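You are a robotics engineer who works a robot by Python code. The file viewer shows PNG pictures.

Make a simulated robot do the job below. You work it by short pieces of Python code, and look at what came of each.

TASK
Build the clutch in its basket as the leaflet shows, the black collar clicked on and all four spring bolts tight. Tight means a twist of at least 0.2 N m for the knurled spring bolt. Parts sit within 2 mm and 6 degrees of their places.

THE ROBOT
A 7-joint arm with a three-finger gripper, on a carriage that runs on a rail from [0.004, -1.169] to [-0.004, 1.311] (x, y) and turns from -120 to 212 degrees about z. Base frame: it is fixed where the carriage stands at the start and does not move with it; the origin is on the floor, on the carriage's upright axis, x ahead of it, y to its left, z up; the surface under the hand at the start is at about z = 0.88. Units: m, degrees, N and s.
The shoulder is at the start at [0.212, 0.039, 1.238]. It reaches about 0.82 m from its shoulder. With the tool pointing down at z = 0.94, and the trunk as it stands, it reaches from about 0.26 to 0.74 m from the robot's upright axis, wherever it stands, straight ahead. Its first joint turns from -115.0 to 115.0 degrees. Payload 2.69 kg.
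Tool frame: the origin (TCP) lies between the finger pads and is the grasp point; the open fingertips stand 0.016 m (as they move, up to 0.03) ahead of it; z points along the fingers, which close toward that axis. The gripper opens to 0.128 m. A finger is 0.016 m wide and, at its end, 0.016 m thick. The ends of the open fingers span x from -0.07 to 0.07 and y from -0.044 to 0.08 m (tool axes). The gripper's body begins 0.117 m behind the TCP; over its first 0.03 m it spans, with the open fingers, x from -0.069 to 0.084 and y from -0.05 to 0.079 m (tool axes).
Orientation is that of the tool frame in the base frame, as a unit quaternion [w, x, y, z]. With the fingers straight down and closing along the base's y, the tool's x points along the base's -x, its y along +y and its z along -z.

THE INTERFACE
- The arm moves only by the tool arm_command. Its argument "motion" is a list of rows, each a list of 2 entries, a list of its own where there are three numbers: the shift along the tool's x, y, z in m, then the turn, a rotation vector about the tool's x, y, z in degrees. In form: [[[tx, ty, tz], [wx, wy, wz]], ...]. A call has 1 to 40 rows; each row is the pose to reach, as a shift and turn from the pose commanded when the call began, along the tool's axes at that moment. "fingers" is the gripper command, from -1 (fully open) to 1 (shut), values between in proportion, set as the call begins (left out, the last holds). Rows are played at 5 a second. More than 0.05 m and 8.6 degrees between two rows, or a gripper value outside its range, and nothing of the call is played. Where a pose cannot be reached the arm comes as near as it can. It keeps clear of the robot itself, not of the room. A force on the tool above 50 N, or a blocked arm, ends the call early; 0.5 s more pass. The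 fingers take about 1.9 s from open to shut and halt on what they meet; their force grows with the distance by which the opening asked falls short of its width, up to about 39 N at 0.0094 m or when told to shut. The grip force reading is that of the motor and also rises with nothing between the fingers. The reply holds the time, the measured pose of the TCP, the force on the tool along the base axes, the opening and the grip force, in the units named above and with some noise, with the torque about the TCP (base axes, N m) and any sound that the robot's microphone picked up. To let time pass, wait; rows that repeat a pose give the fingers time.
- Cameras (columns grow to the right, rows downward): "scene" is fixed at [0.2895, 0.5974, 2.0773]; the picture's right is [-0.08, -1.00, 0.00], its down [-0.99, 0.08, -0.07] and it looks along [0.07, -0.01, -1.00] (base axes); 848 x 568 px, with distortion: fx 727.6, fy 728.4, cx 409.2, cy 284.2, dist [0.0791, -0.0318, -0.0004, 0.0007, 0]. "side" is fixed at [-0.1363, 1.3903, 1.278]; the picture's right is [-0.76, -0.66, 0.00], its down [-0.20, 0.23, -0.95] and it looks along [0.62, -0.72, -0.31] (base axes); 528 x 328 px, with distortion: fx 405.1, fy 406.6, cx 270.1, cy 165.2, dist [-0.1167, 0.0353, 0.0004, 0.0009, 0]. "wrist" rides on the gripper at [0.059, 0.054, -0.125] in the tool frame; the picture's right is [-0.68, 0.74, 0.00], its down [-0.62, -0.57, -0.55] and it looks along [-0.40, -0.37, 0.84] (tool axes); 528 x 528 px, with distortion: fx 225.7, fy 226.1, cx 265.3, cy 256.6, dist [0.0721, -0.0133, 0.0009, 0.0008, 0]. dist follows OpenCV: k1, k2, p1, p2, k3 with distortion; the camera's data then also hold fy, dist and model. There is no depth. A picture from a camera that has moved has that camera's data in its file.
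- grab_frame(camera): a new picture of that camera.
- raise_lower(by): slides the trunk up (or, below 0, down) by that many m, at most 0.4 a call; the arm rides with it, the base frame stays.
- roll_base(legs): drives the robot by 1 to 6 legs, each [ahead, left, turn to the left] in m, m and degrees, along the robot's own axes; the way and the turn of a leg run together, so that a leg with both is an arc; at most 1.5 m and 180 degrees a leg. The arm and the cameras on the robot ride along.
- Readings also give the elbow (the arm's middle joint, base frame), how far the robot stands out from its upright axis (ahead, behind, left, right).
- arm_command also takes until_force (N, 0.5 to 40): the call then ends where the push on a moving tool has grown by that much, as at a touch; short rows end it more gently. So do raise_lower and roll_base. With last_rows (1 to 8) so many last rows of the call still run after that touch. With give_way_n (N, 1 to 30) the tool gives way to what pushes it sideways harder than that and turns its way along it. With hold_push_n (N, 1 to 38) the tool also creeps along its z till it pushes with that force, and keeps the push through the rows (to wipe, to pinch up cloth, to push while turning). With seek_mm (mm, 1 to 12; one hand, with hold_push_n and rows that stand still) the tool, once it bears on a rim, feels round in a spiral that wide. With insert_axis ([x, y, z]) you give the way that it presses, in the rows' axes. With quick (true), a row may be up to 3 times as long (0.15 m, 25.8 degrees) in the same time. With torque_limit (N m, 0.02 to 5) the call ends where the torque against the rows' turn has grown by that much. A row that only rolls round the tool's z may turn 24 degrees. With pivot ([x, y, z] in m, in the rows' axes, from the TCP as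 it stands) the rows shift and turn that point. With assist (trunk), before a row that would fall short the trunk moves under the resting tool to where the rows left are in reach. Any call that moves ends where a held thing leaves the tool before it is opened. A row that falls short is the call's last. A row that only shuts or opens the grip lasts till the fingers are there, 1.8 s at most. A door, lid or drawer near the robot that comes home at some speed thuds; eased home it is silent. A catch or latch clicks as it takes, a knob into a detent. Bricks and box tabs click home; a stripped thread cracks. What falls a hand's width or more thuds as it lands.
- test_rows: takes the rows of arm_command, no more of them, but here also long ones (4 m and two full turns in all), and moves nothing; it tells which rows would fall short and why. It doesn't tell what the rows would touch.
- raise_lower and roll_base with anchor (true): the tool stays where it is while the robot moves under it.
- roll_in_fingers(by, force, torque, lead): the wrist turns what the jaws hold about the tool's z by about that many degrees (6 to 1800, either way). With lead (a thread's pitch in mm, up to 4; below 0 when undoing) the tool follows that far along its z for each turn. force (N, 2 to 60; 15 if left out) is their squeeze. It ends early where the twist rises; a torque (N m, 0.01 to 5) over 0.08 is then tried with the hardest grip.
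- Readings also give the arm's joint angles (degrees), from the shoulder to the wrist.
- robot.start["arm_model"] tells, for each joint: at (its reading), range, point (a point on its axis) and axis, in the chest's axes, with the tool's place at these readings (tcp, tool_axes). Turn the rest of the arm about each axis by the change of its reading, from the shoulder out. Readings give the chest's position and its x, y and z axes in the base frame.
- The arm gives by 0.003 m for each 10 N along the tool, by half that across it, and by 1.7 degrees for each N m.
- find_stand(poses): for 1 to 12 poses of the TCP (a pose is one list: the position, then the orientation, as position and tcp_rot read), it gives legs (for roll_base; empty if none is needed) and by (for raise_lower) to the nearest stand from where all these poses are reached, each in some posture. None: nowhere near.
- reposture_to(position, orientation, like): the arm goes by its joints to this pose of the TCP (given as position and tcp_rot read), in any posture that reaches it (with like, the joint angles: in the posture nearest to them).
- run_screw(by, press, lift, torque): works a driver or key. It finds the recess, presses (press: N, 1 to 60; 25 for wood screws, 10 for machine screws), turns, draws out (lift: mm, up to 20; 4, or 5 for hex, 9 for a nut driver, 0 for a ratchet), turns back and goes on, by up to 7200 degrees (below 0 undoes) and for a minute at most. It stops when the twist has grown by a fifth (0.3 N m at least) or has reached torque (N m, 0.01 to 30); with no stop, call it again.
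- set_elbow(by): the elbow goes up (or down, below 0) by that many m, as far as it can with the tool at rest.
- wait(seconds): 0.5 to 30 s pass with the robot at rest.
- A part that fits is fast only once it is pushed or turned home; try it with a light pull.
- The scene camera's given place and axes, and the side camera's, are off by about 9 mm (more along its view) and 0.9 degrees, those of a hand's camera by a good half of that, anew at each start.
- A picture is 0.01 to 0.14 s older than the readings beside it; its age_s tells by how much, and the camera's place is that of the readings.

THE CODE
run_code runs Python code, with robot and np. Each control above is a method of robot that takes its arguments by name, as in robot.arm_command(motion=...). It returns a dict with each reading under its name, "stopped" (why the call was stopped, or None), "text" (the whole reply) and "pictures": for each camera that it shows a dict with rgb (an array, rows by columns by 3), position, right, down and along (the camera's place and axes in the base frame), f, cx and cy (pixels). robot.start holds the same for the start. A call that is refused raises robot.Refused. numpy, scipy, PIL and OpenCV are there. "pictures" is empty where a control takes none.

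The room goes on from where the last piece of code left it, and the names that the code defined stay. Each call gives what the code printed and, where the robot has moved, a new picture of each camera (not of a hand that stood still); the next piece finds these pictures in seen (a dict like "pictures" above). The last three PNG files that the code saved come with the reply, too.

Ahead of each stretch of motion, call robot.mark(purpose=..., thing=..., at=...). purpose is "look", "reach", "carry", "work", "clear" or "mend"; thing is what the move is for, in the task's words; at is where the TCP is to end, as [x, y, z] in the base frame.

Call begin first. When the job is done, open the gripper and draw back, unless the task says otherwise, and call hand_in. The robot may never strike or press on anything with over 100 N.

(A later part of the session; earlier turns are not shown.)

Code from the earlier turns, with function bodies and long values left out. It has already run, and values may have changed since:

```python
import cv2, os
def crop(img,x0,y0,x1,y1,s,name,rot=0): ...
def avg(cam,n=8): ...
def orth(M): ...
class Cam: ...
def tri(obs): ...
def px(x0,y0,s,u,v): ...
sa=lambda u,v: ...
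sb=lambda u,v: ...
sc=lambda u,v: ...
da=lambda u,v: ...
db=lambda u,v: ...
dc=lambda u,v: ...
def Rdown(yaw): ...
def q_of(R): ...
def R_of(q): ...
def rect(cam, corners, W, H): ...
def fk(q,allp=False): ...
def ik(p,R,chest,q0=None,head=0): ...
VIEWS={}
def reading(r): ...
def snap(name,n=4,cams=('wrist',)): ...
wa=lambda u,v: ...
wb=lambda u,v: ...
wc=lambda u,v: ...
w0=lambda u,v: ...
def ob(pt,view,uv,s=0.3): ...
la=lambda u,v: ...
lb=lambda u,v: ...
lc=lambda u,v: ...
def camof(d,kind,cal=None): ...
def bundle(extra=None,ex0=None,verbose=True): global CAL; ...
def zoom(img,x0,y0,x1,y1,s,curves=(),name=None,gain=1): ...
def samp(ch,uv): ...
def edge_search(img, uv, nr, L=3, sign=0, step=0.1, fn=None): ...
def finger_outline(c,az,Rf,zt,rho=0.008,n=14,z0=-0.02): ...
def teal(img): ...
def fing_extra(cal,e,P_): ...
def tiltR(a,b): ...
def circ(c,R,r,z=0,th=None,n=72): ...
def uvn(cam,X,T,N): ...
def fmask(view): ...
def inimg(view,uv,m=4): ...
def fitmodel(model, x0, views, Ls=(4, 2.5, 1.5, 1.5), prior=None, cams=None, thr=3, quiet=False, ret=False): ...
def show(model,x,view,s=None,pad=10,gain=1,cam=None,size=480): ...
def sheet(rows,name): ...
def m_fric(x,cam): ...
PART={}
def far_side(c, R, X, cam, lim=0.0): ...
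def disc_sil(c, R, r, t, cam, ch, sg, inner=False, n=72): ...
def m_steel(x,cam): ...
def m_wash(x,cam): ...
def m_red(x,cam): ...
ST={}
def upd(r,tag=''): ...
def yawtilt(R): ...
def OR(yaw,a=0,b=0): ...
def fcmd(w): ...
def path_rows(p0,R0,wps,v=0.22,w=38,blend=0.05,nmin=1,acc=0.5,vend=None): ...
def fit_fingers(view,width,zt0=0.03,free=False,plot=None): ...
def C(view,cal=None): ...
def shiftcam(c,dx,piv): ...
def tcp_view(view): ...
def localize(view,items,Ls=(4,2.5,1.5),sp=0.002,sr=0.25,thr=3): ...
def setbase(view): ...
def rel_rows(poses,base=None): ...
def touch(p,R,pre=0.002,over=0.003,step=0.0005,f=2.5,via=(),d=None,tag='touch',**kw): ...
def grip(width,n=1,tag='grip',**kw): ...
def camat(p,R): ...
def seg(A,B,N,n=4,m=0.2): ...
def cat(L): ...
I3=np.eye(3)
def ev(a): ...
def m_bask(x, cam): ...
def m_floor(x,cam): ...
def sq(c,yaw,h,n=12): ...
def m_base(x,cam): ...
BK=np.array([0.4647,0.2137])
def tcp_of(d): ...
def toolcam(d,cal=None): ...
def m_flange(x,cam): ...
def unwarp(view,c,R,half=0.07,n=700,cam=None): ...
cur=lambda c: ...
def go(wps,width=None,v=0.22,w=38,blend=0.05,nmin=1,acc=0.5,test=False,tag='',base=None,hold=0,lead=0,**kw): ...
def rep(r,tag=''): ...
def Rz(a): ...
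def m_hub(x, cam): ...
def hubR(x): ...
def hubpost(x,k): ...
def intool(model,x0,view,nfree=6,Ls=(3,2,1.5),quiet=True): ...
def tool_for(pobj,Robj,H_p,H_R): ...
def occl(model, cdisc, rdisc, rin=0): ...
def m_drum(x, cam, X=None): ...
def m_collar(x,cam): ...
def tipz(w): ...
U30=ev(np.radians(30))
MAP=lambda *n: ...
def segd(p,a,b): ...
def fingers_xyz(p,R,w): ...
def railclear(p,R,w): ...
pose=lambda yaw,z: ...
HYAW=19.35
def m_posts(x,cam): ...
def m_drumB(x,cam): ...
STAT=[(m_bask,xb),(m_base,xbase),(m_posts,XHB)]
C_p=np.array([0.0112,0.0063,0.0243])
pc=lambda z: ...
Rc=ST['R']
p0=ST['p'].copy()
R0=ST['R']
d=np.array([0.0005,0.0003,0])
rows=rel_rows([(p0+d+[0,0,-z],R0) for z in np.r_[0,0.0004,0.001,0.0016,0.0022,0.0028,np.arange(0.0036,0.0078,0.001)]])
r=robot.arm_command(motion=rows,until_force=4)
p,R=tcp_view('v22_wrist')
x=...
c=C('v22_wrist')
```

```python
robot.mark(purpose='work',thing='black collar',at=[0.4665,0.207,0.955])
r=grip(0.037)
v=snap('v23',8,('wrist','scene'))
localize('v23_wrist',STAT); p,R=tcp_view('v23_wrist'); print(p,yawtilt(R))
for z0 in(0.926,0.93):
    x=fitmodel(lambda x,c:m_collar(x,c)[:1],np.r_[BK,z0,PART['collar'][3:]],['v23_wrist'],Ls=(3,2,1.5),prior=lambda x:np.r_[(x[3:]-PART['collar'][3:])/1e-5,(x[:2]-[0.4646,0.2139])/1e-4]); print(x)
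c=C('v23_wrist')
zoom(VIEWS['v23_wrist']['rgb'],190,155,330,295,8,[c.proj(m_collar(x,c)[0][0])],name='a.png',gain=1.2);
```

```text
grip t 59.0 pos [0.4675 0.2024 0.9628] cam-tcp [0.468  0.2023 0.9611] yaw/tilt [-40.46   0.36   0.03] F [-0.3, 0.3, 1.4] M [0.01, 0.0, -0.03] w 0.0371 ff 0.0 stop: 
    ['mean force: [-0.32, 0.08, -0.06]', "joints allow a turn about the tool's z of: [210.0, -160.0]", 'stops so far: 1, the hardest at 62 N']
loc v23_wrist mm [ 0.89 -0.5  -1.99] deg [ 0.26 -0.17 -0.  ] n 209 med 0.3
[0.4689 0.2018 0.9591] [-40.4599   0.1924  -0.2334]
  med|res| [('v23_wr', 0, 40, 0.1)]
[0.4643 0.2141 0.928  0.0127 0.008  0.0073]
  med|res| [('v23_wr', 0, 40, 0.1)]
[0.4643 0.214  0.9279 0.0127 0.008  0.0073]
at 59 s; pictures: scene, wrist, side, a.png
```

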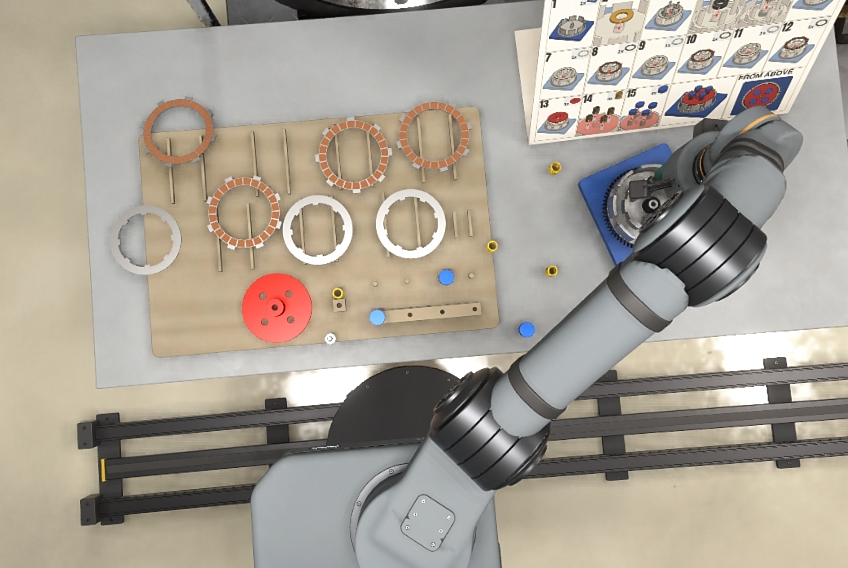

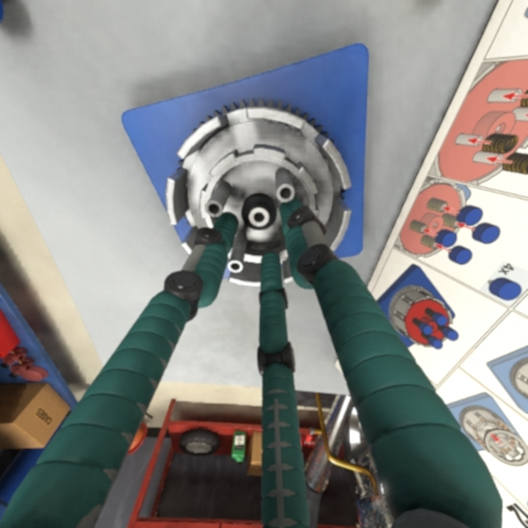

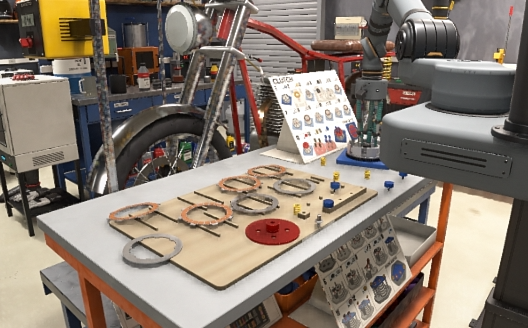

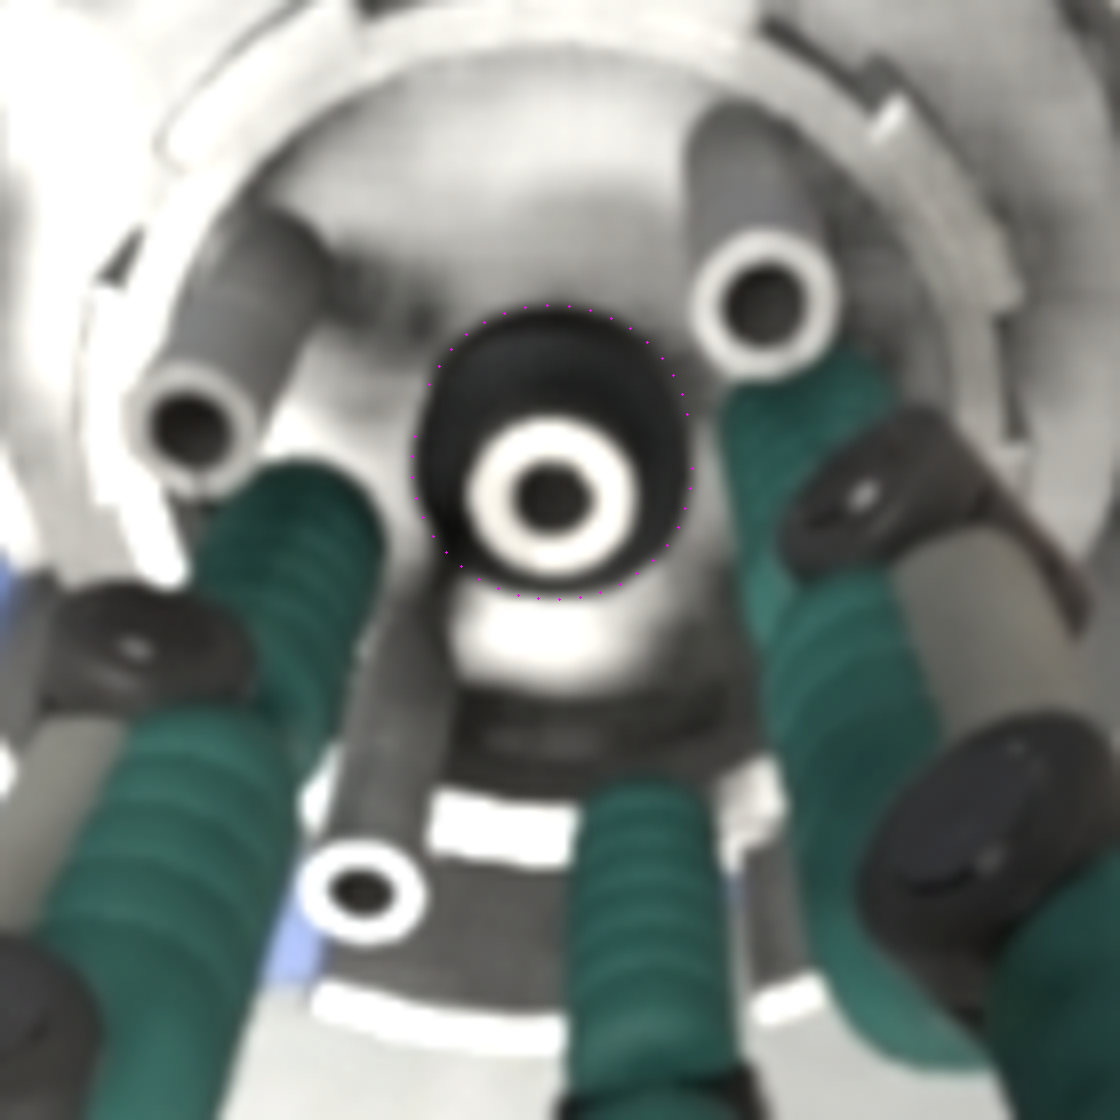

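```python
setbase('v23_wrist'); R0=ST['R']; z0=ST['p'][2]
pp=lambda z:(np.r_[(np.r_[0.4646,0.2139,0]-R0@(0.007*U30))[:2],z],R0)
r=robot.arm_command(motion=rel_rows([((ST['p']+pp(z0)[0])/2+[0,0,0.0008],R0),pp(z0+0.0008),pp(z0+0.0008)]),fingers=fcmd(0.0225)); upd(r); rep(r)
v=snap('v24',6,('wrist',)); localize('v24_wrist',STAT); p,R=tcp_view('v24_wrist'); print(p-pp(z0)[0],[np.round(1000*np.hypot(*(f[:2]-BK)),1) for f in fingers_xyz(p,R,r['width'])],fingers_xyz(p,R,r['width'])[0][2])
zoom(VIEWS['v24_wrist']['rgb'],190,155,330,295,8,name='a.png',gain=1.2);
```

```text
t 59.7 pos [0.4656 0.2067 0.9623] cam-tcp [0.4654 0.2076 0.962 ] yaw/tilt [-40.49   0.37   0.02] F [-0.2, -0.1, -0.2] M [0.01, 0.0, 0.01] w 0.0221 ff 0.0 stop: 
    ["joints allow a turn about the tool's z of: [210.0, -160.0]", 'stops so far: 1, the hardest at 62 N']
loc v24_wrist mm [ 0.9  -0.92 -3.06] deg [ 0.21 -0.23  0.01] n 201 med 0.31
[-0.0007 -0.0006 -0.0002] [np.float64(15.8), np.float64(26.1), np.float64(17.6)] 0.9302638139042075
at 60 s; pictures: scene, wrist, side, a.png
```

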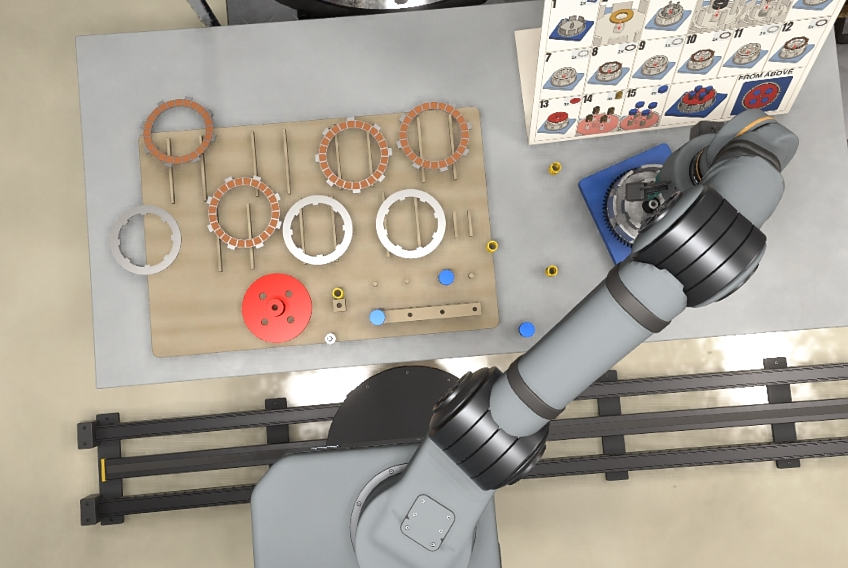

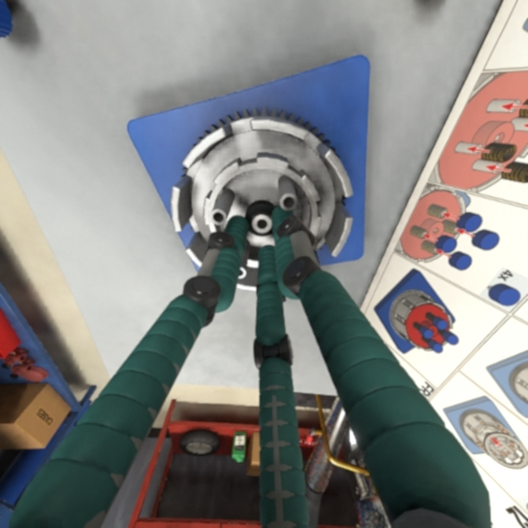

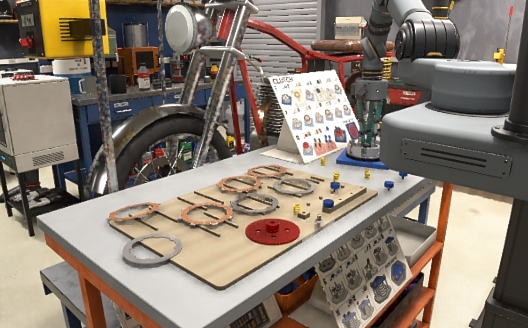

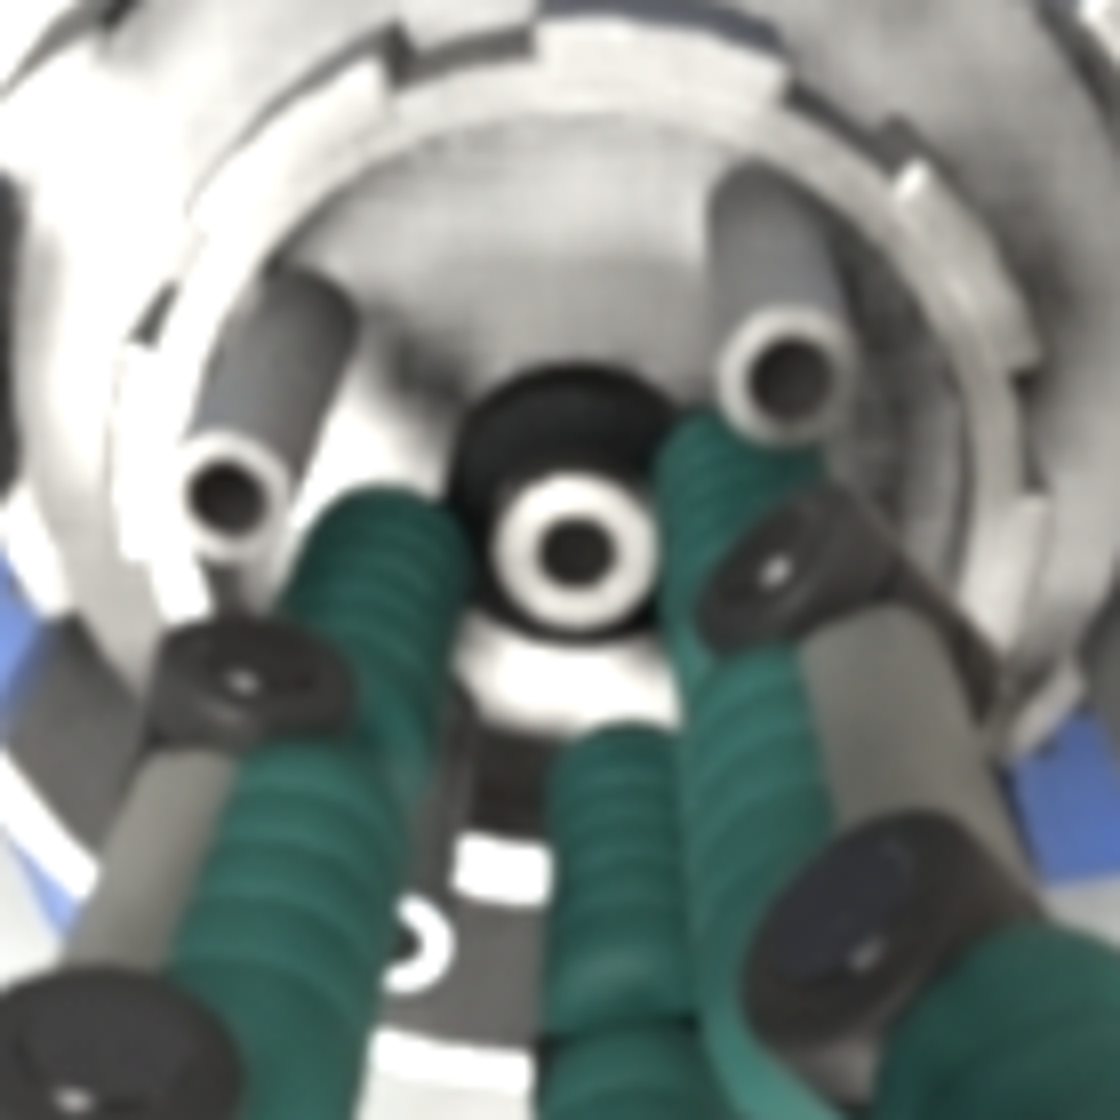

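```python
setbase('v24_wrist'); p0=ST['p'].copy(); R0=ST['R']; d=np.array([0.0006,0.0004,0])
rows=rel_rows([(p0+d+[0,0,-z],R0) for z in np.arange(0.0008,0.014,0.0008)])
r=robot.arm_command(motion=rows,until_force=25); upd(r); rep(r); print(r['stopped'],len(rows))
v=snap('v25',8,('wrist',)); localize('v25_wrist',STAT); p,R=tcp_view('v25_wrist'); print(p,fingers_xyz(p,R,r['width'])[0][2])
x=fitmodel(lambda x,c:m_collar(x,c)[:1],np.r_[BK,0.927,PART['collar'][3:]],['v25_wrist'],Ls=(3,2,1.5),prior=lambda x:np.r_[(x[3:]-PART['collar'][3:])/1e-5,(x[:2]-[0.4646,0.2139])/1e-4]); print(x)
zoom(VIEWS['v25_wrist']['rgb'],190,155,330,295,8,name='a.png',gain=1.2);
```

```text
t 63.4 pos [0.4663 0.208  0.9597] cam-tcp [0.467  0.2082 0.9588] yaw/tilt [-40.57   0.08   0.01] F [-1.5, 0.9, 24.1] M [0.23, 0.11, -0.03] w 0.0223 ff 1.3 stop: 
    ["joints allow a turn about the tool's z of: [210.0, -160.0]", 'heard: snap', 'stops so far: 1, the hardest at 62 N']
None 17
loc v25_wrist mm [ 0.43 -0.57 -2.06] deg [ 0.2  -0.19  0.06] n 199 med 0.34
[0.4674 0.2077 0.9567] 0.9281317632193847
  med|res| [('v25_wr', 0, 22, 0.07)]
[0.4646 0.2139 0.9265 0.0127 0.008  0.0073]
at 63 s; pictures: scene, wrist, side, a.png
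```

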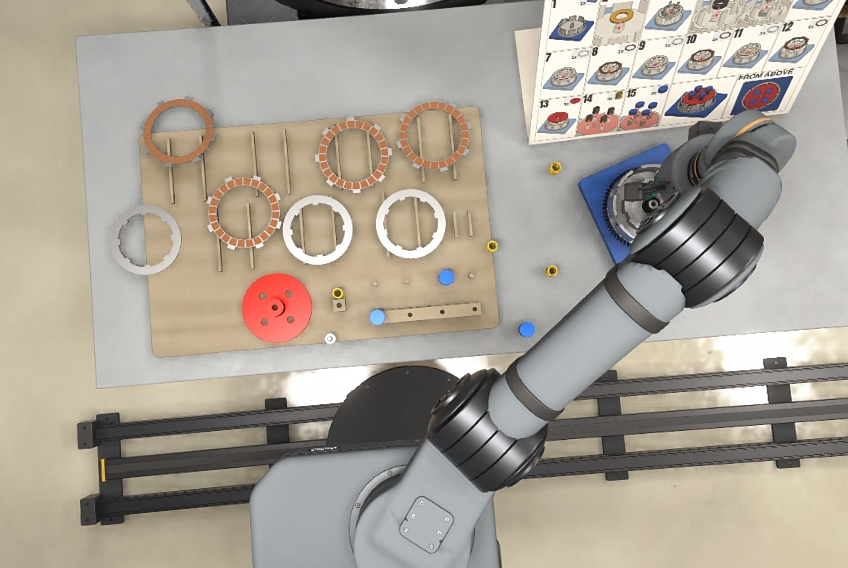

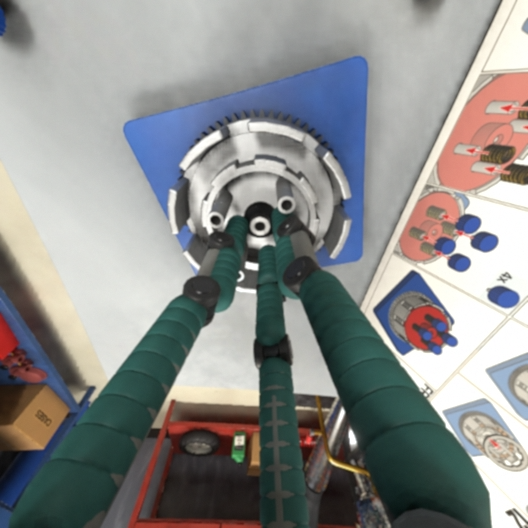

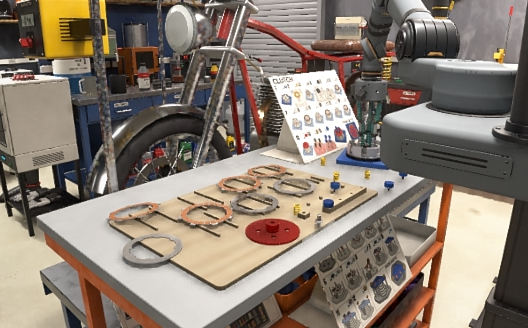

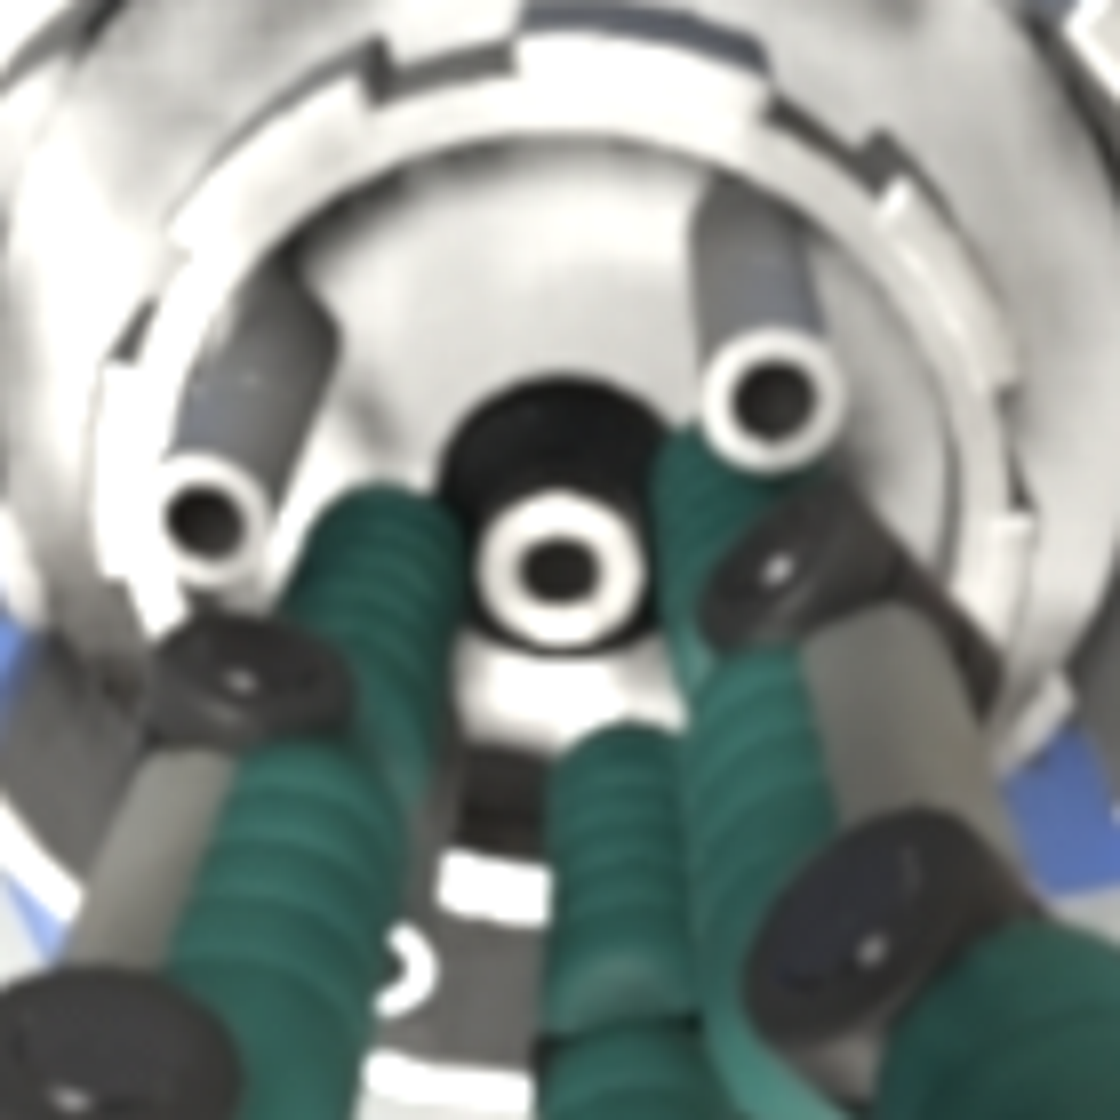

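```python
CMD=(p0+d+[0,0,-0.0136],R0)
PU=np.array([0.2973,0.7349])
def lathe(c,prof,cam,n=40): return np.concatenate([cam.proj(circ(np.r_[c[:2],z],I3,r_,n=n)[0]) for r_,z in prof])
ims=[]
for v_,hw in(('v0_side',12),('v15_wrist',22),('v16_wrist',24),('v9_wrist',16),('v1_wrist',20),('v0_scene',10)):
    c=C(v_); u=c.proj(np.r_[PU,0.9]).round().astype(int); x0=max(u[0]-hw,0); y0=max(u[1]-hw,0)
    ims.append(cv2.resize(zoom(VIEWS[v_]['rgb'],x0,y0,x0+2*hw,y0+2*hw,500/(2*hw),[lathe(PU,[(0.009,0.9015)],c),lathe(PU,[(0.004,0.9125)],c,16),lathe(PU,[(0.003,0.886)],c,16)]),(500,500)))
sheet([ims[:3],ims[3:]],'a.png')
for yaw in(-40,0,40):
    wps=[(CMD[0]+[0,0,0.085],R0),([0.42,0.55,1.03],OR((yaw-40)/2)),(np.r_[PU,1.0],OR(yaw)),(np.r_[PU,0.93],OR(yaw))]
    go(wps,test=True,base=CMD,blend=[0.035,0.2,0.04])
```

```text
NOT MOVED 18 every row is in reach
NOT MOVED 18 every row is in reach
NOT MOVED 19 every row is in reach
at 63 s; pictures: scene, wrist, side, a.png
```

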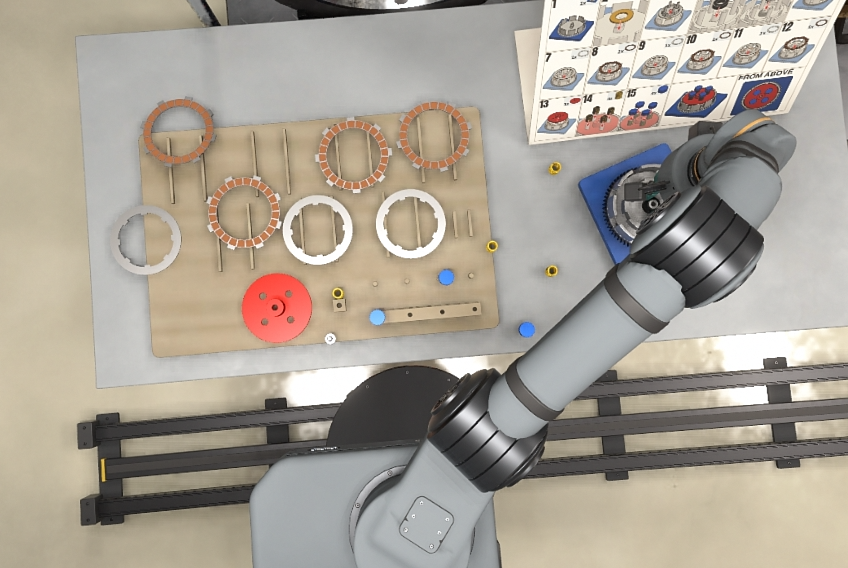

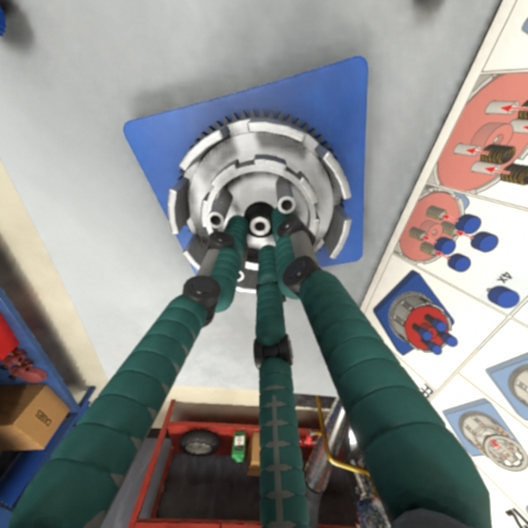

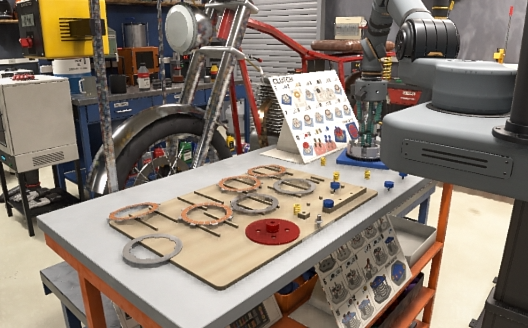

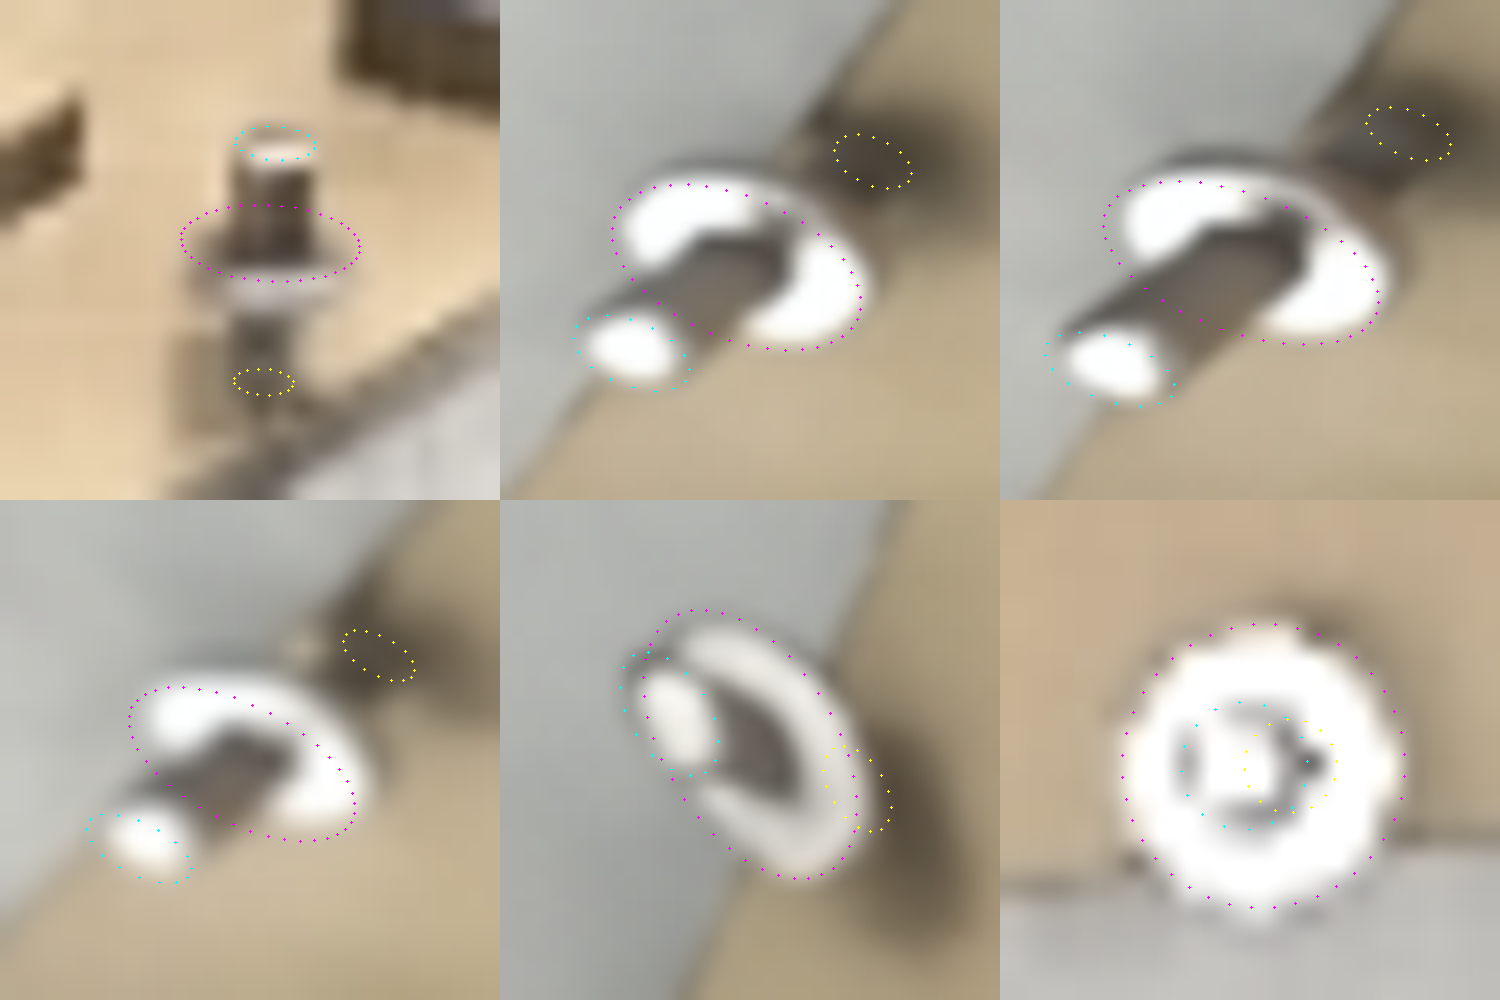

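```python
Rp=OR(-25); pg=np.r_[PU,0.930]
robot.mark(purpose='reach',thing='pusher',at=pg.tolist())
wps=[(CMD[0]+[0,0,0.09],R0),([0.40,0.55,1.03],OR(-33)),(np.r_[PU,1.01],Rp),(np.r_[PU,0.962],Rp)]
r=go(wps,base=CMD,blend=[0.035,0.2,0.035])
v=snap('v26',8,('wrist','scene','side'))
def m_push(x,cam): return [circ(x[:3],I3,x[3],n=32)+('lum',-1)]
localize('v26_wrist',MAP('red','F2','F3','F4','S2','S3')); p,R=tcp_view('v26_wrist'); print(p,yawtilt(R))
x=fitmodel(m_push,np.r_[PU,0.9,0.0088],['v26_wrist','v0_scene','v15_wrist','v1_wrist'],Ls=(3,2,1.5)); print(x); PART['push']=x
sheet([[show(m_push,x,v_,size=450) for v_ in ['v26_wrist','v0_scene','v15_wrist']]],'a.png'); zoom(VIEWS['v26_scene']['rgb'],600,155,700,255,8,name='b.png');
```

```text
t 67.6 pos [0.2974 0.7353 0.9667] cam-tcp [0.2978 0.7366 0.9648] yaw/tilt [-25.24   0.13   0.04] F [0.4, 0.3, 0.0] M [0.01, -0.01, 0.01] w 0.022 ff 0.0 stop: 
    ["joints allow a turn about the tool's z of: [230.0, -350.0]", 'stops so far: 1, the hardest at 62 N']
    err mm [0.5 1.7 2.8] deg [-0.04  0.13 -0.24] q [-81.5, 92.6, 32.8, 146.8, -5.8, 0.8, 19.4] rows 18
loc v26_wrist mm [ 0.12 -0.54  0.43] deg [0.02 0.14 0.13] n 397 med 0.2
[0.298  0.736  0.9652] [-25.1082   0.2757   0.0162]
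  med|res| [('v26_wr', 0, 26, 0.31), ('v0_sce', 0, 32, 0.15), ('v15_wr', 0, 28, 0.2), ('v1_wri', 0, 32, 0.43)]
[0.2972 0.735  0.9003 0.0086]
at 68 s; pictures: scene, wrist, side, a.png, b.png
```

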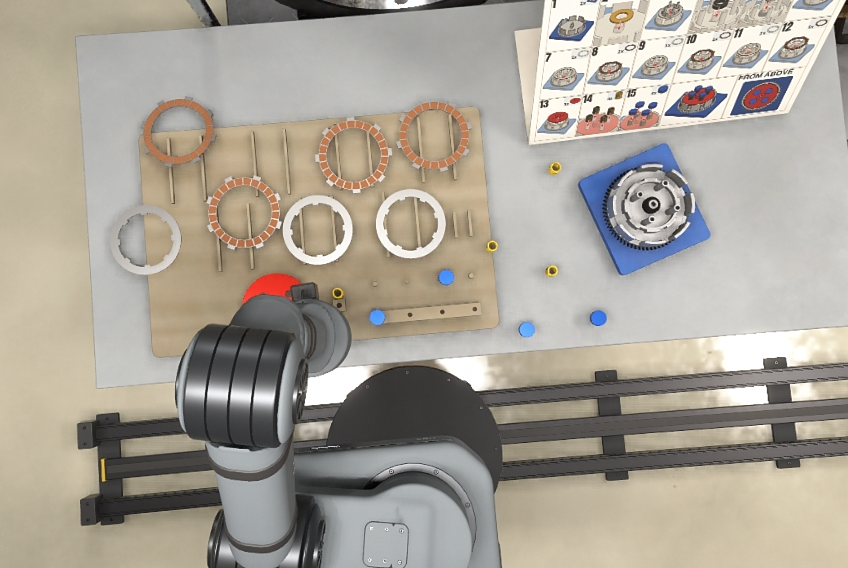

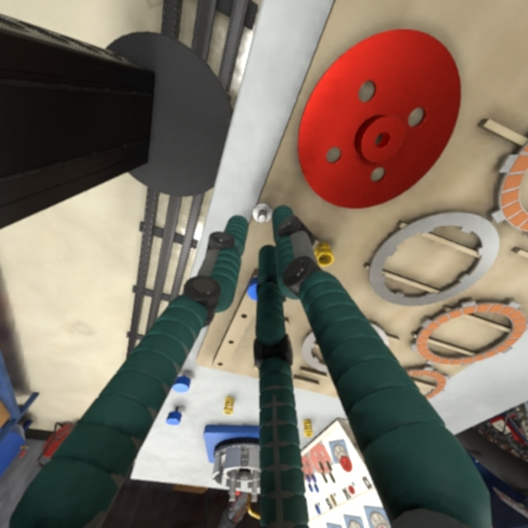

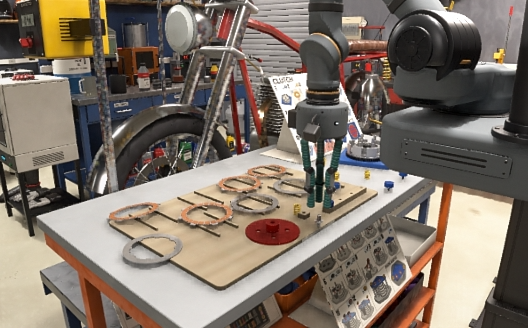

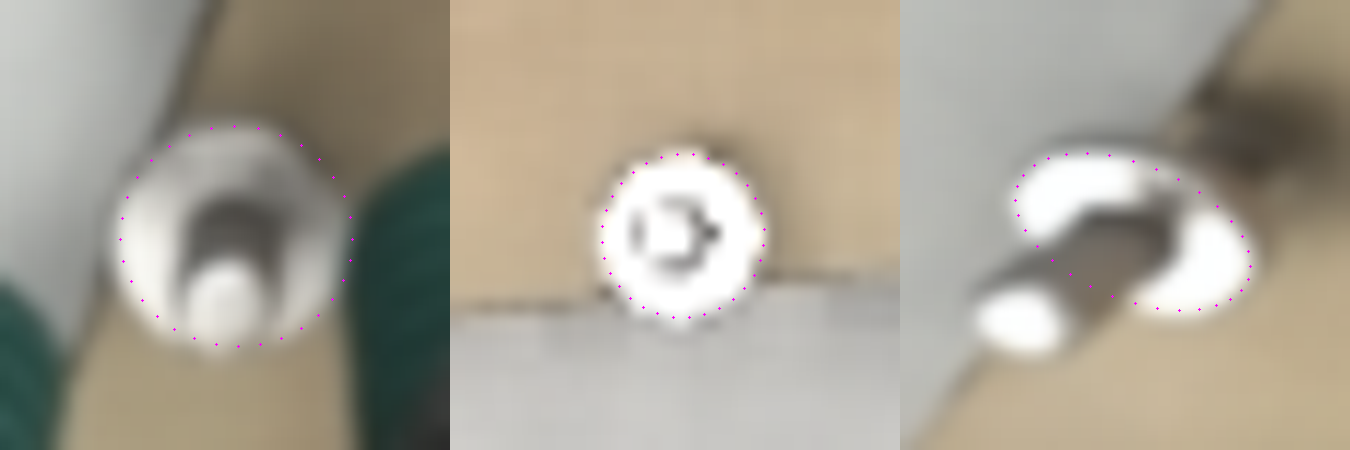

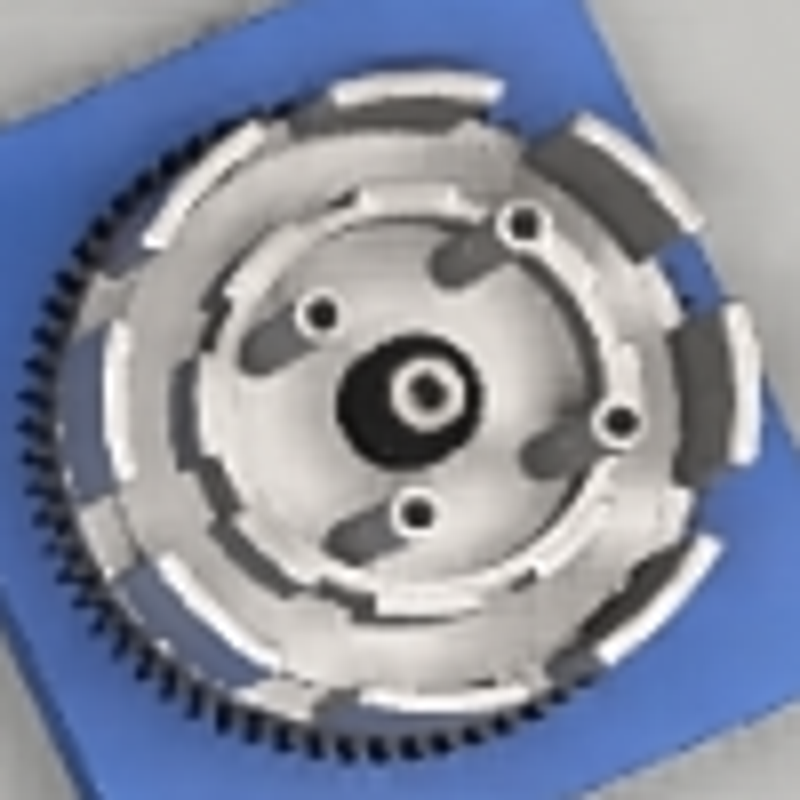

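```python
setbase('v26_wrist'); pg=np.r_[0.2970,0.7350,0.9305]
r=go([(pg+[0,0,0.02],Rp),(pg,Rp)],v=0.04,acc=0.1,blend=0.008,until_force=4)
v=snap('v27',8,('wrist','side'))
localize('v27_wrist',MAP('red','F2','F3','F4','S2','S3')); p,R=tcp_view('v27_wrist'); print(p,yawtilt(R))
x=fitmodel(m_push,PART['push'],['v27_wrist'],Ls=(3,2,1.5),prior=lambda x:[(x[2]-0.9003)/1e-5]); print(x,R.T@(x[:3]-p))
sheet([[show(m_push,x,'v27_wrist',size=700,pad=25),cv2.resize(zoom(VIEWS['v27_side']['rgb'],295,190,345,240,14),(700,700))]],'a.png')
```

```text
t 69.5 pos [0.2966 0.7344 0.9315] cam-tcp [0.2963 0.736  0.929 ] yaw/tilt [-25.23   0.09   0.05] F [0.0, -0.1, 0.2] M [0.01, -0.02, -0.03] w 0.022 ff 0.0 stop: 
    ["joints allow a turn about the tool's z of: [320.0, -350.0]", 'stops so far: 1, the hardest at 62 N']
    err mm [-0.7  1.  -1.5] deg [-0.05  0.09 -0.23] q [-92.5, 102.9, 42.6, 138.3, -2.5, -0.7, 17.7] rows 6
loc v27_wrist mm [ 1.02 -0.9   0.58] deg [0.13 0.22 0.16] n 305 med 0.21
[0.2974 0.7351 0.9296] [-25.071    0.3061  -0.0719]
  med|res| [('v27_wr', 0, 18, 0.12)]
[0.2976 0.7344 0.9003 0.0094] [-0.0007 -0.0005  0.0293]
at 70 s; pictures: scene, wrist, side, a.png
```

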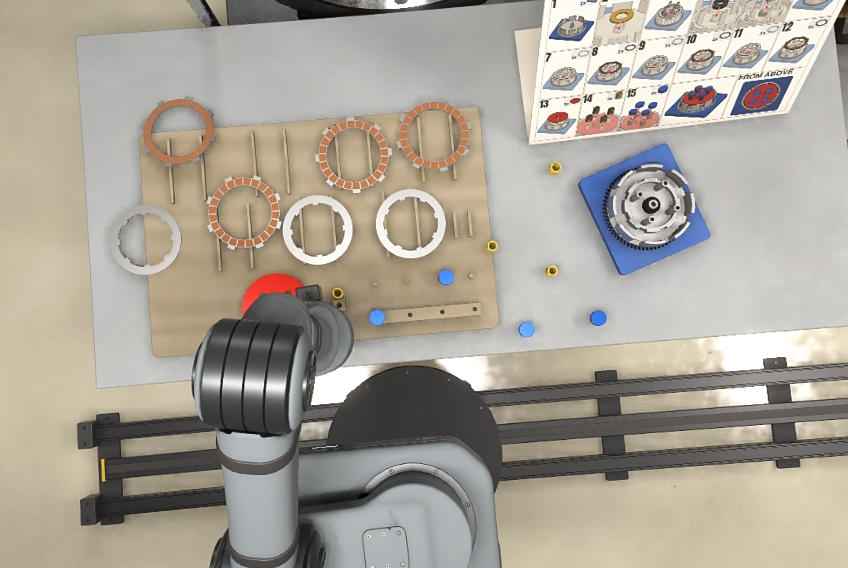

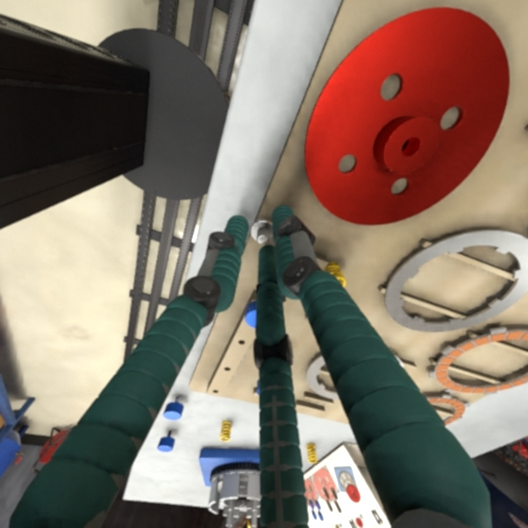

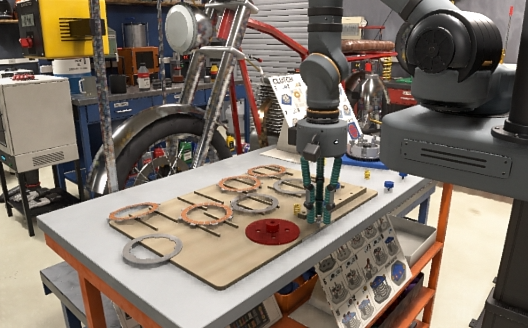

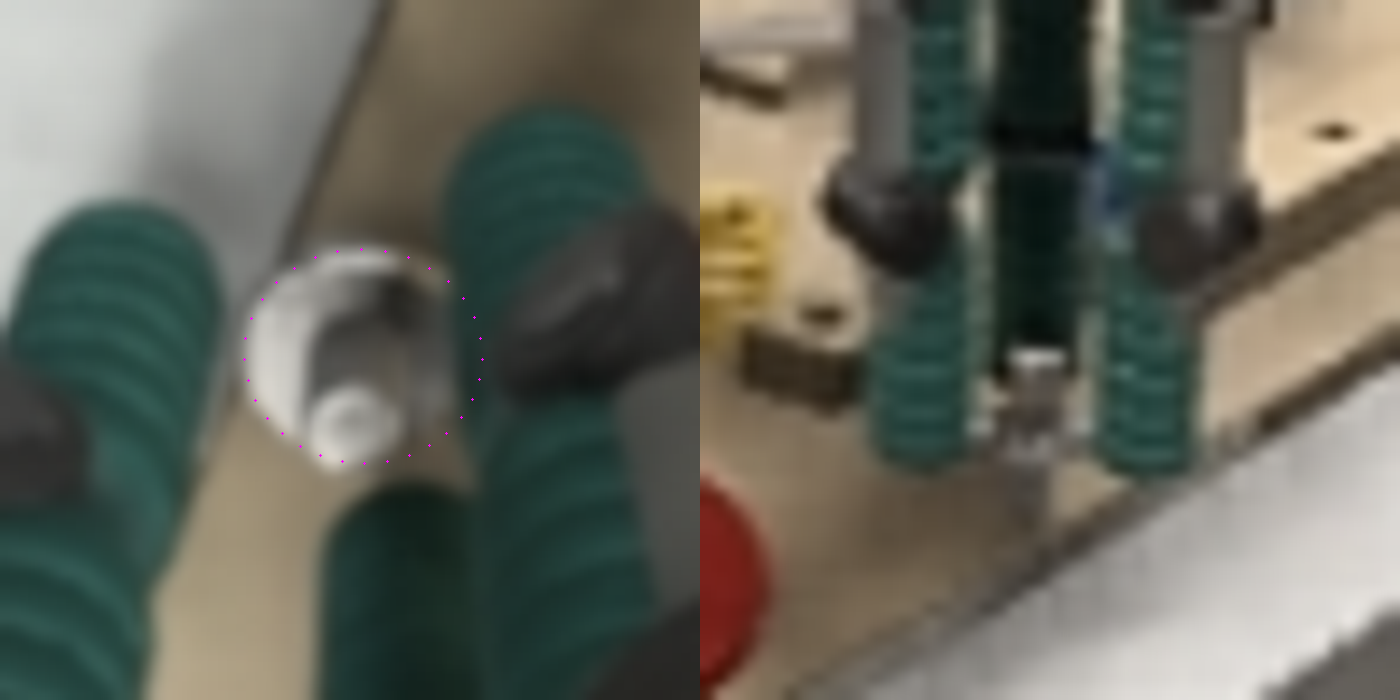

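```python
r=grip(0.002)
v=snap('v28',6,('wrist','side'))
sheet([[show(m_push,PART['push'],'v28_wrist',size=700,pad=25),cv2.resize(zoom(VIEWS['v28_side']['rgb'],295,190,345,240,14),(700,700))]],'a.png')
assert 0.006<r['width']<0.0095
setbase('v27_wrist')
Rb=OR(HYAW-60)
P_tip=ST['p'][2]-0.886   # stem's end below the TCP
print(P_tip)
robot.mark(purpose='carry',thing='pusher',at=[0.4647,0.2137,0.966])
wps=[(ST['p']+[0,0,0.10],Rp),([0.40,0.55,1.04],OR(-33)),(np.r_[BK,1.04],Rb),(np.r_[BK,0.9335+P_tip+0.012],Rb)]
r=go(wps,blend=[0.05,0.2,0.025])
v=snap('v29',8,('wrist','scene'))
localize('v29_wrist',STAT); p,R=tcp_view('v29_wrist'); print(p,yawtilt(R))
c=C('v29_wrist'); ax=lambda z:p+R[:,2]*z
zoom(VIEWS['v29_wrist']['rgb'],225,190,305,270,14,[c.proj(circ(np.r_[BK,0.9335],I3,0.0034,n=24)[0]),c.proj(circ(ax(0.0293),I3,0.0088,n=30)[0]),c.proj(circ(ax(P_tip),I3,0.003,n=20)[0]),c.proj(circ(ax(0.0175),I3,0.004,n=20)[0])],name='b.png',gain=1.2);
```

```text
grip t 71.0 pos [0.2969 0.7343 0.9318] cam-tcp [0.2968 0.7355 0.931 ] yaw/tilt [-25.23  -0.17   0.08] F [-0.2, -0.4, -0.1] M [-0.01, -0.03, -0.01] w 0.0076 ff 39.2 stop: 
    ['mean force: [-0.32, -0.14, 0.52]', "joints allow a turn about the tool's z of: [320.0, -350.0]", 'stops so far: 1, the hardest at 62 N']
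0.043598434962244026
 t 75.2 pos [0.4636 0.2149 0.9939] cam-tcp [0.464  0.2142 0.9928] yaw/tilt [-40.47  -0.32  -0.05] F [-0.4, 0.9, -0.1] M [0.0, 0.0, 0.01] w 0.0076 ff 38.4 stop: 
    ["joints allow a turn about the tool's z of: [220.0, -140.0]", 'stops so far: 1, the hardest at 62 N']
    err mm [-0.7  0.5  3.7] deg [ 0.05 -0.32  0.18] q [-4.7, 64.3, 62.7, 57.1, -19.3, 70.8, -38.9] rows 18
loc v29_wrist mm [ 0.95 -1.29 -2.12] deg [ 0.01 -0.23  0.05] n 202 med 0.28
[0.465  0.2129 0.9907] [-40.4137  -0.5509  -0.0633]
at 75 s; pictures: scene, wrist, side, a.png, b.png
```

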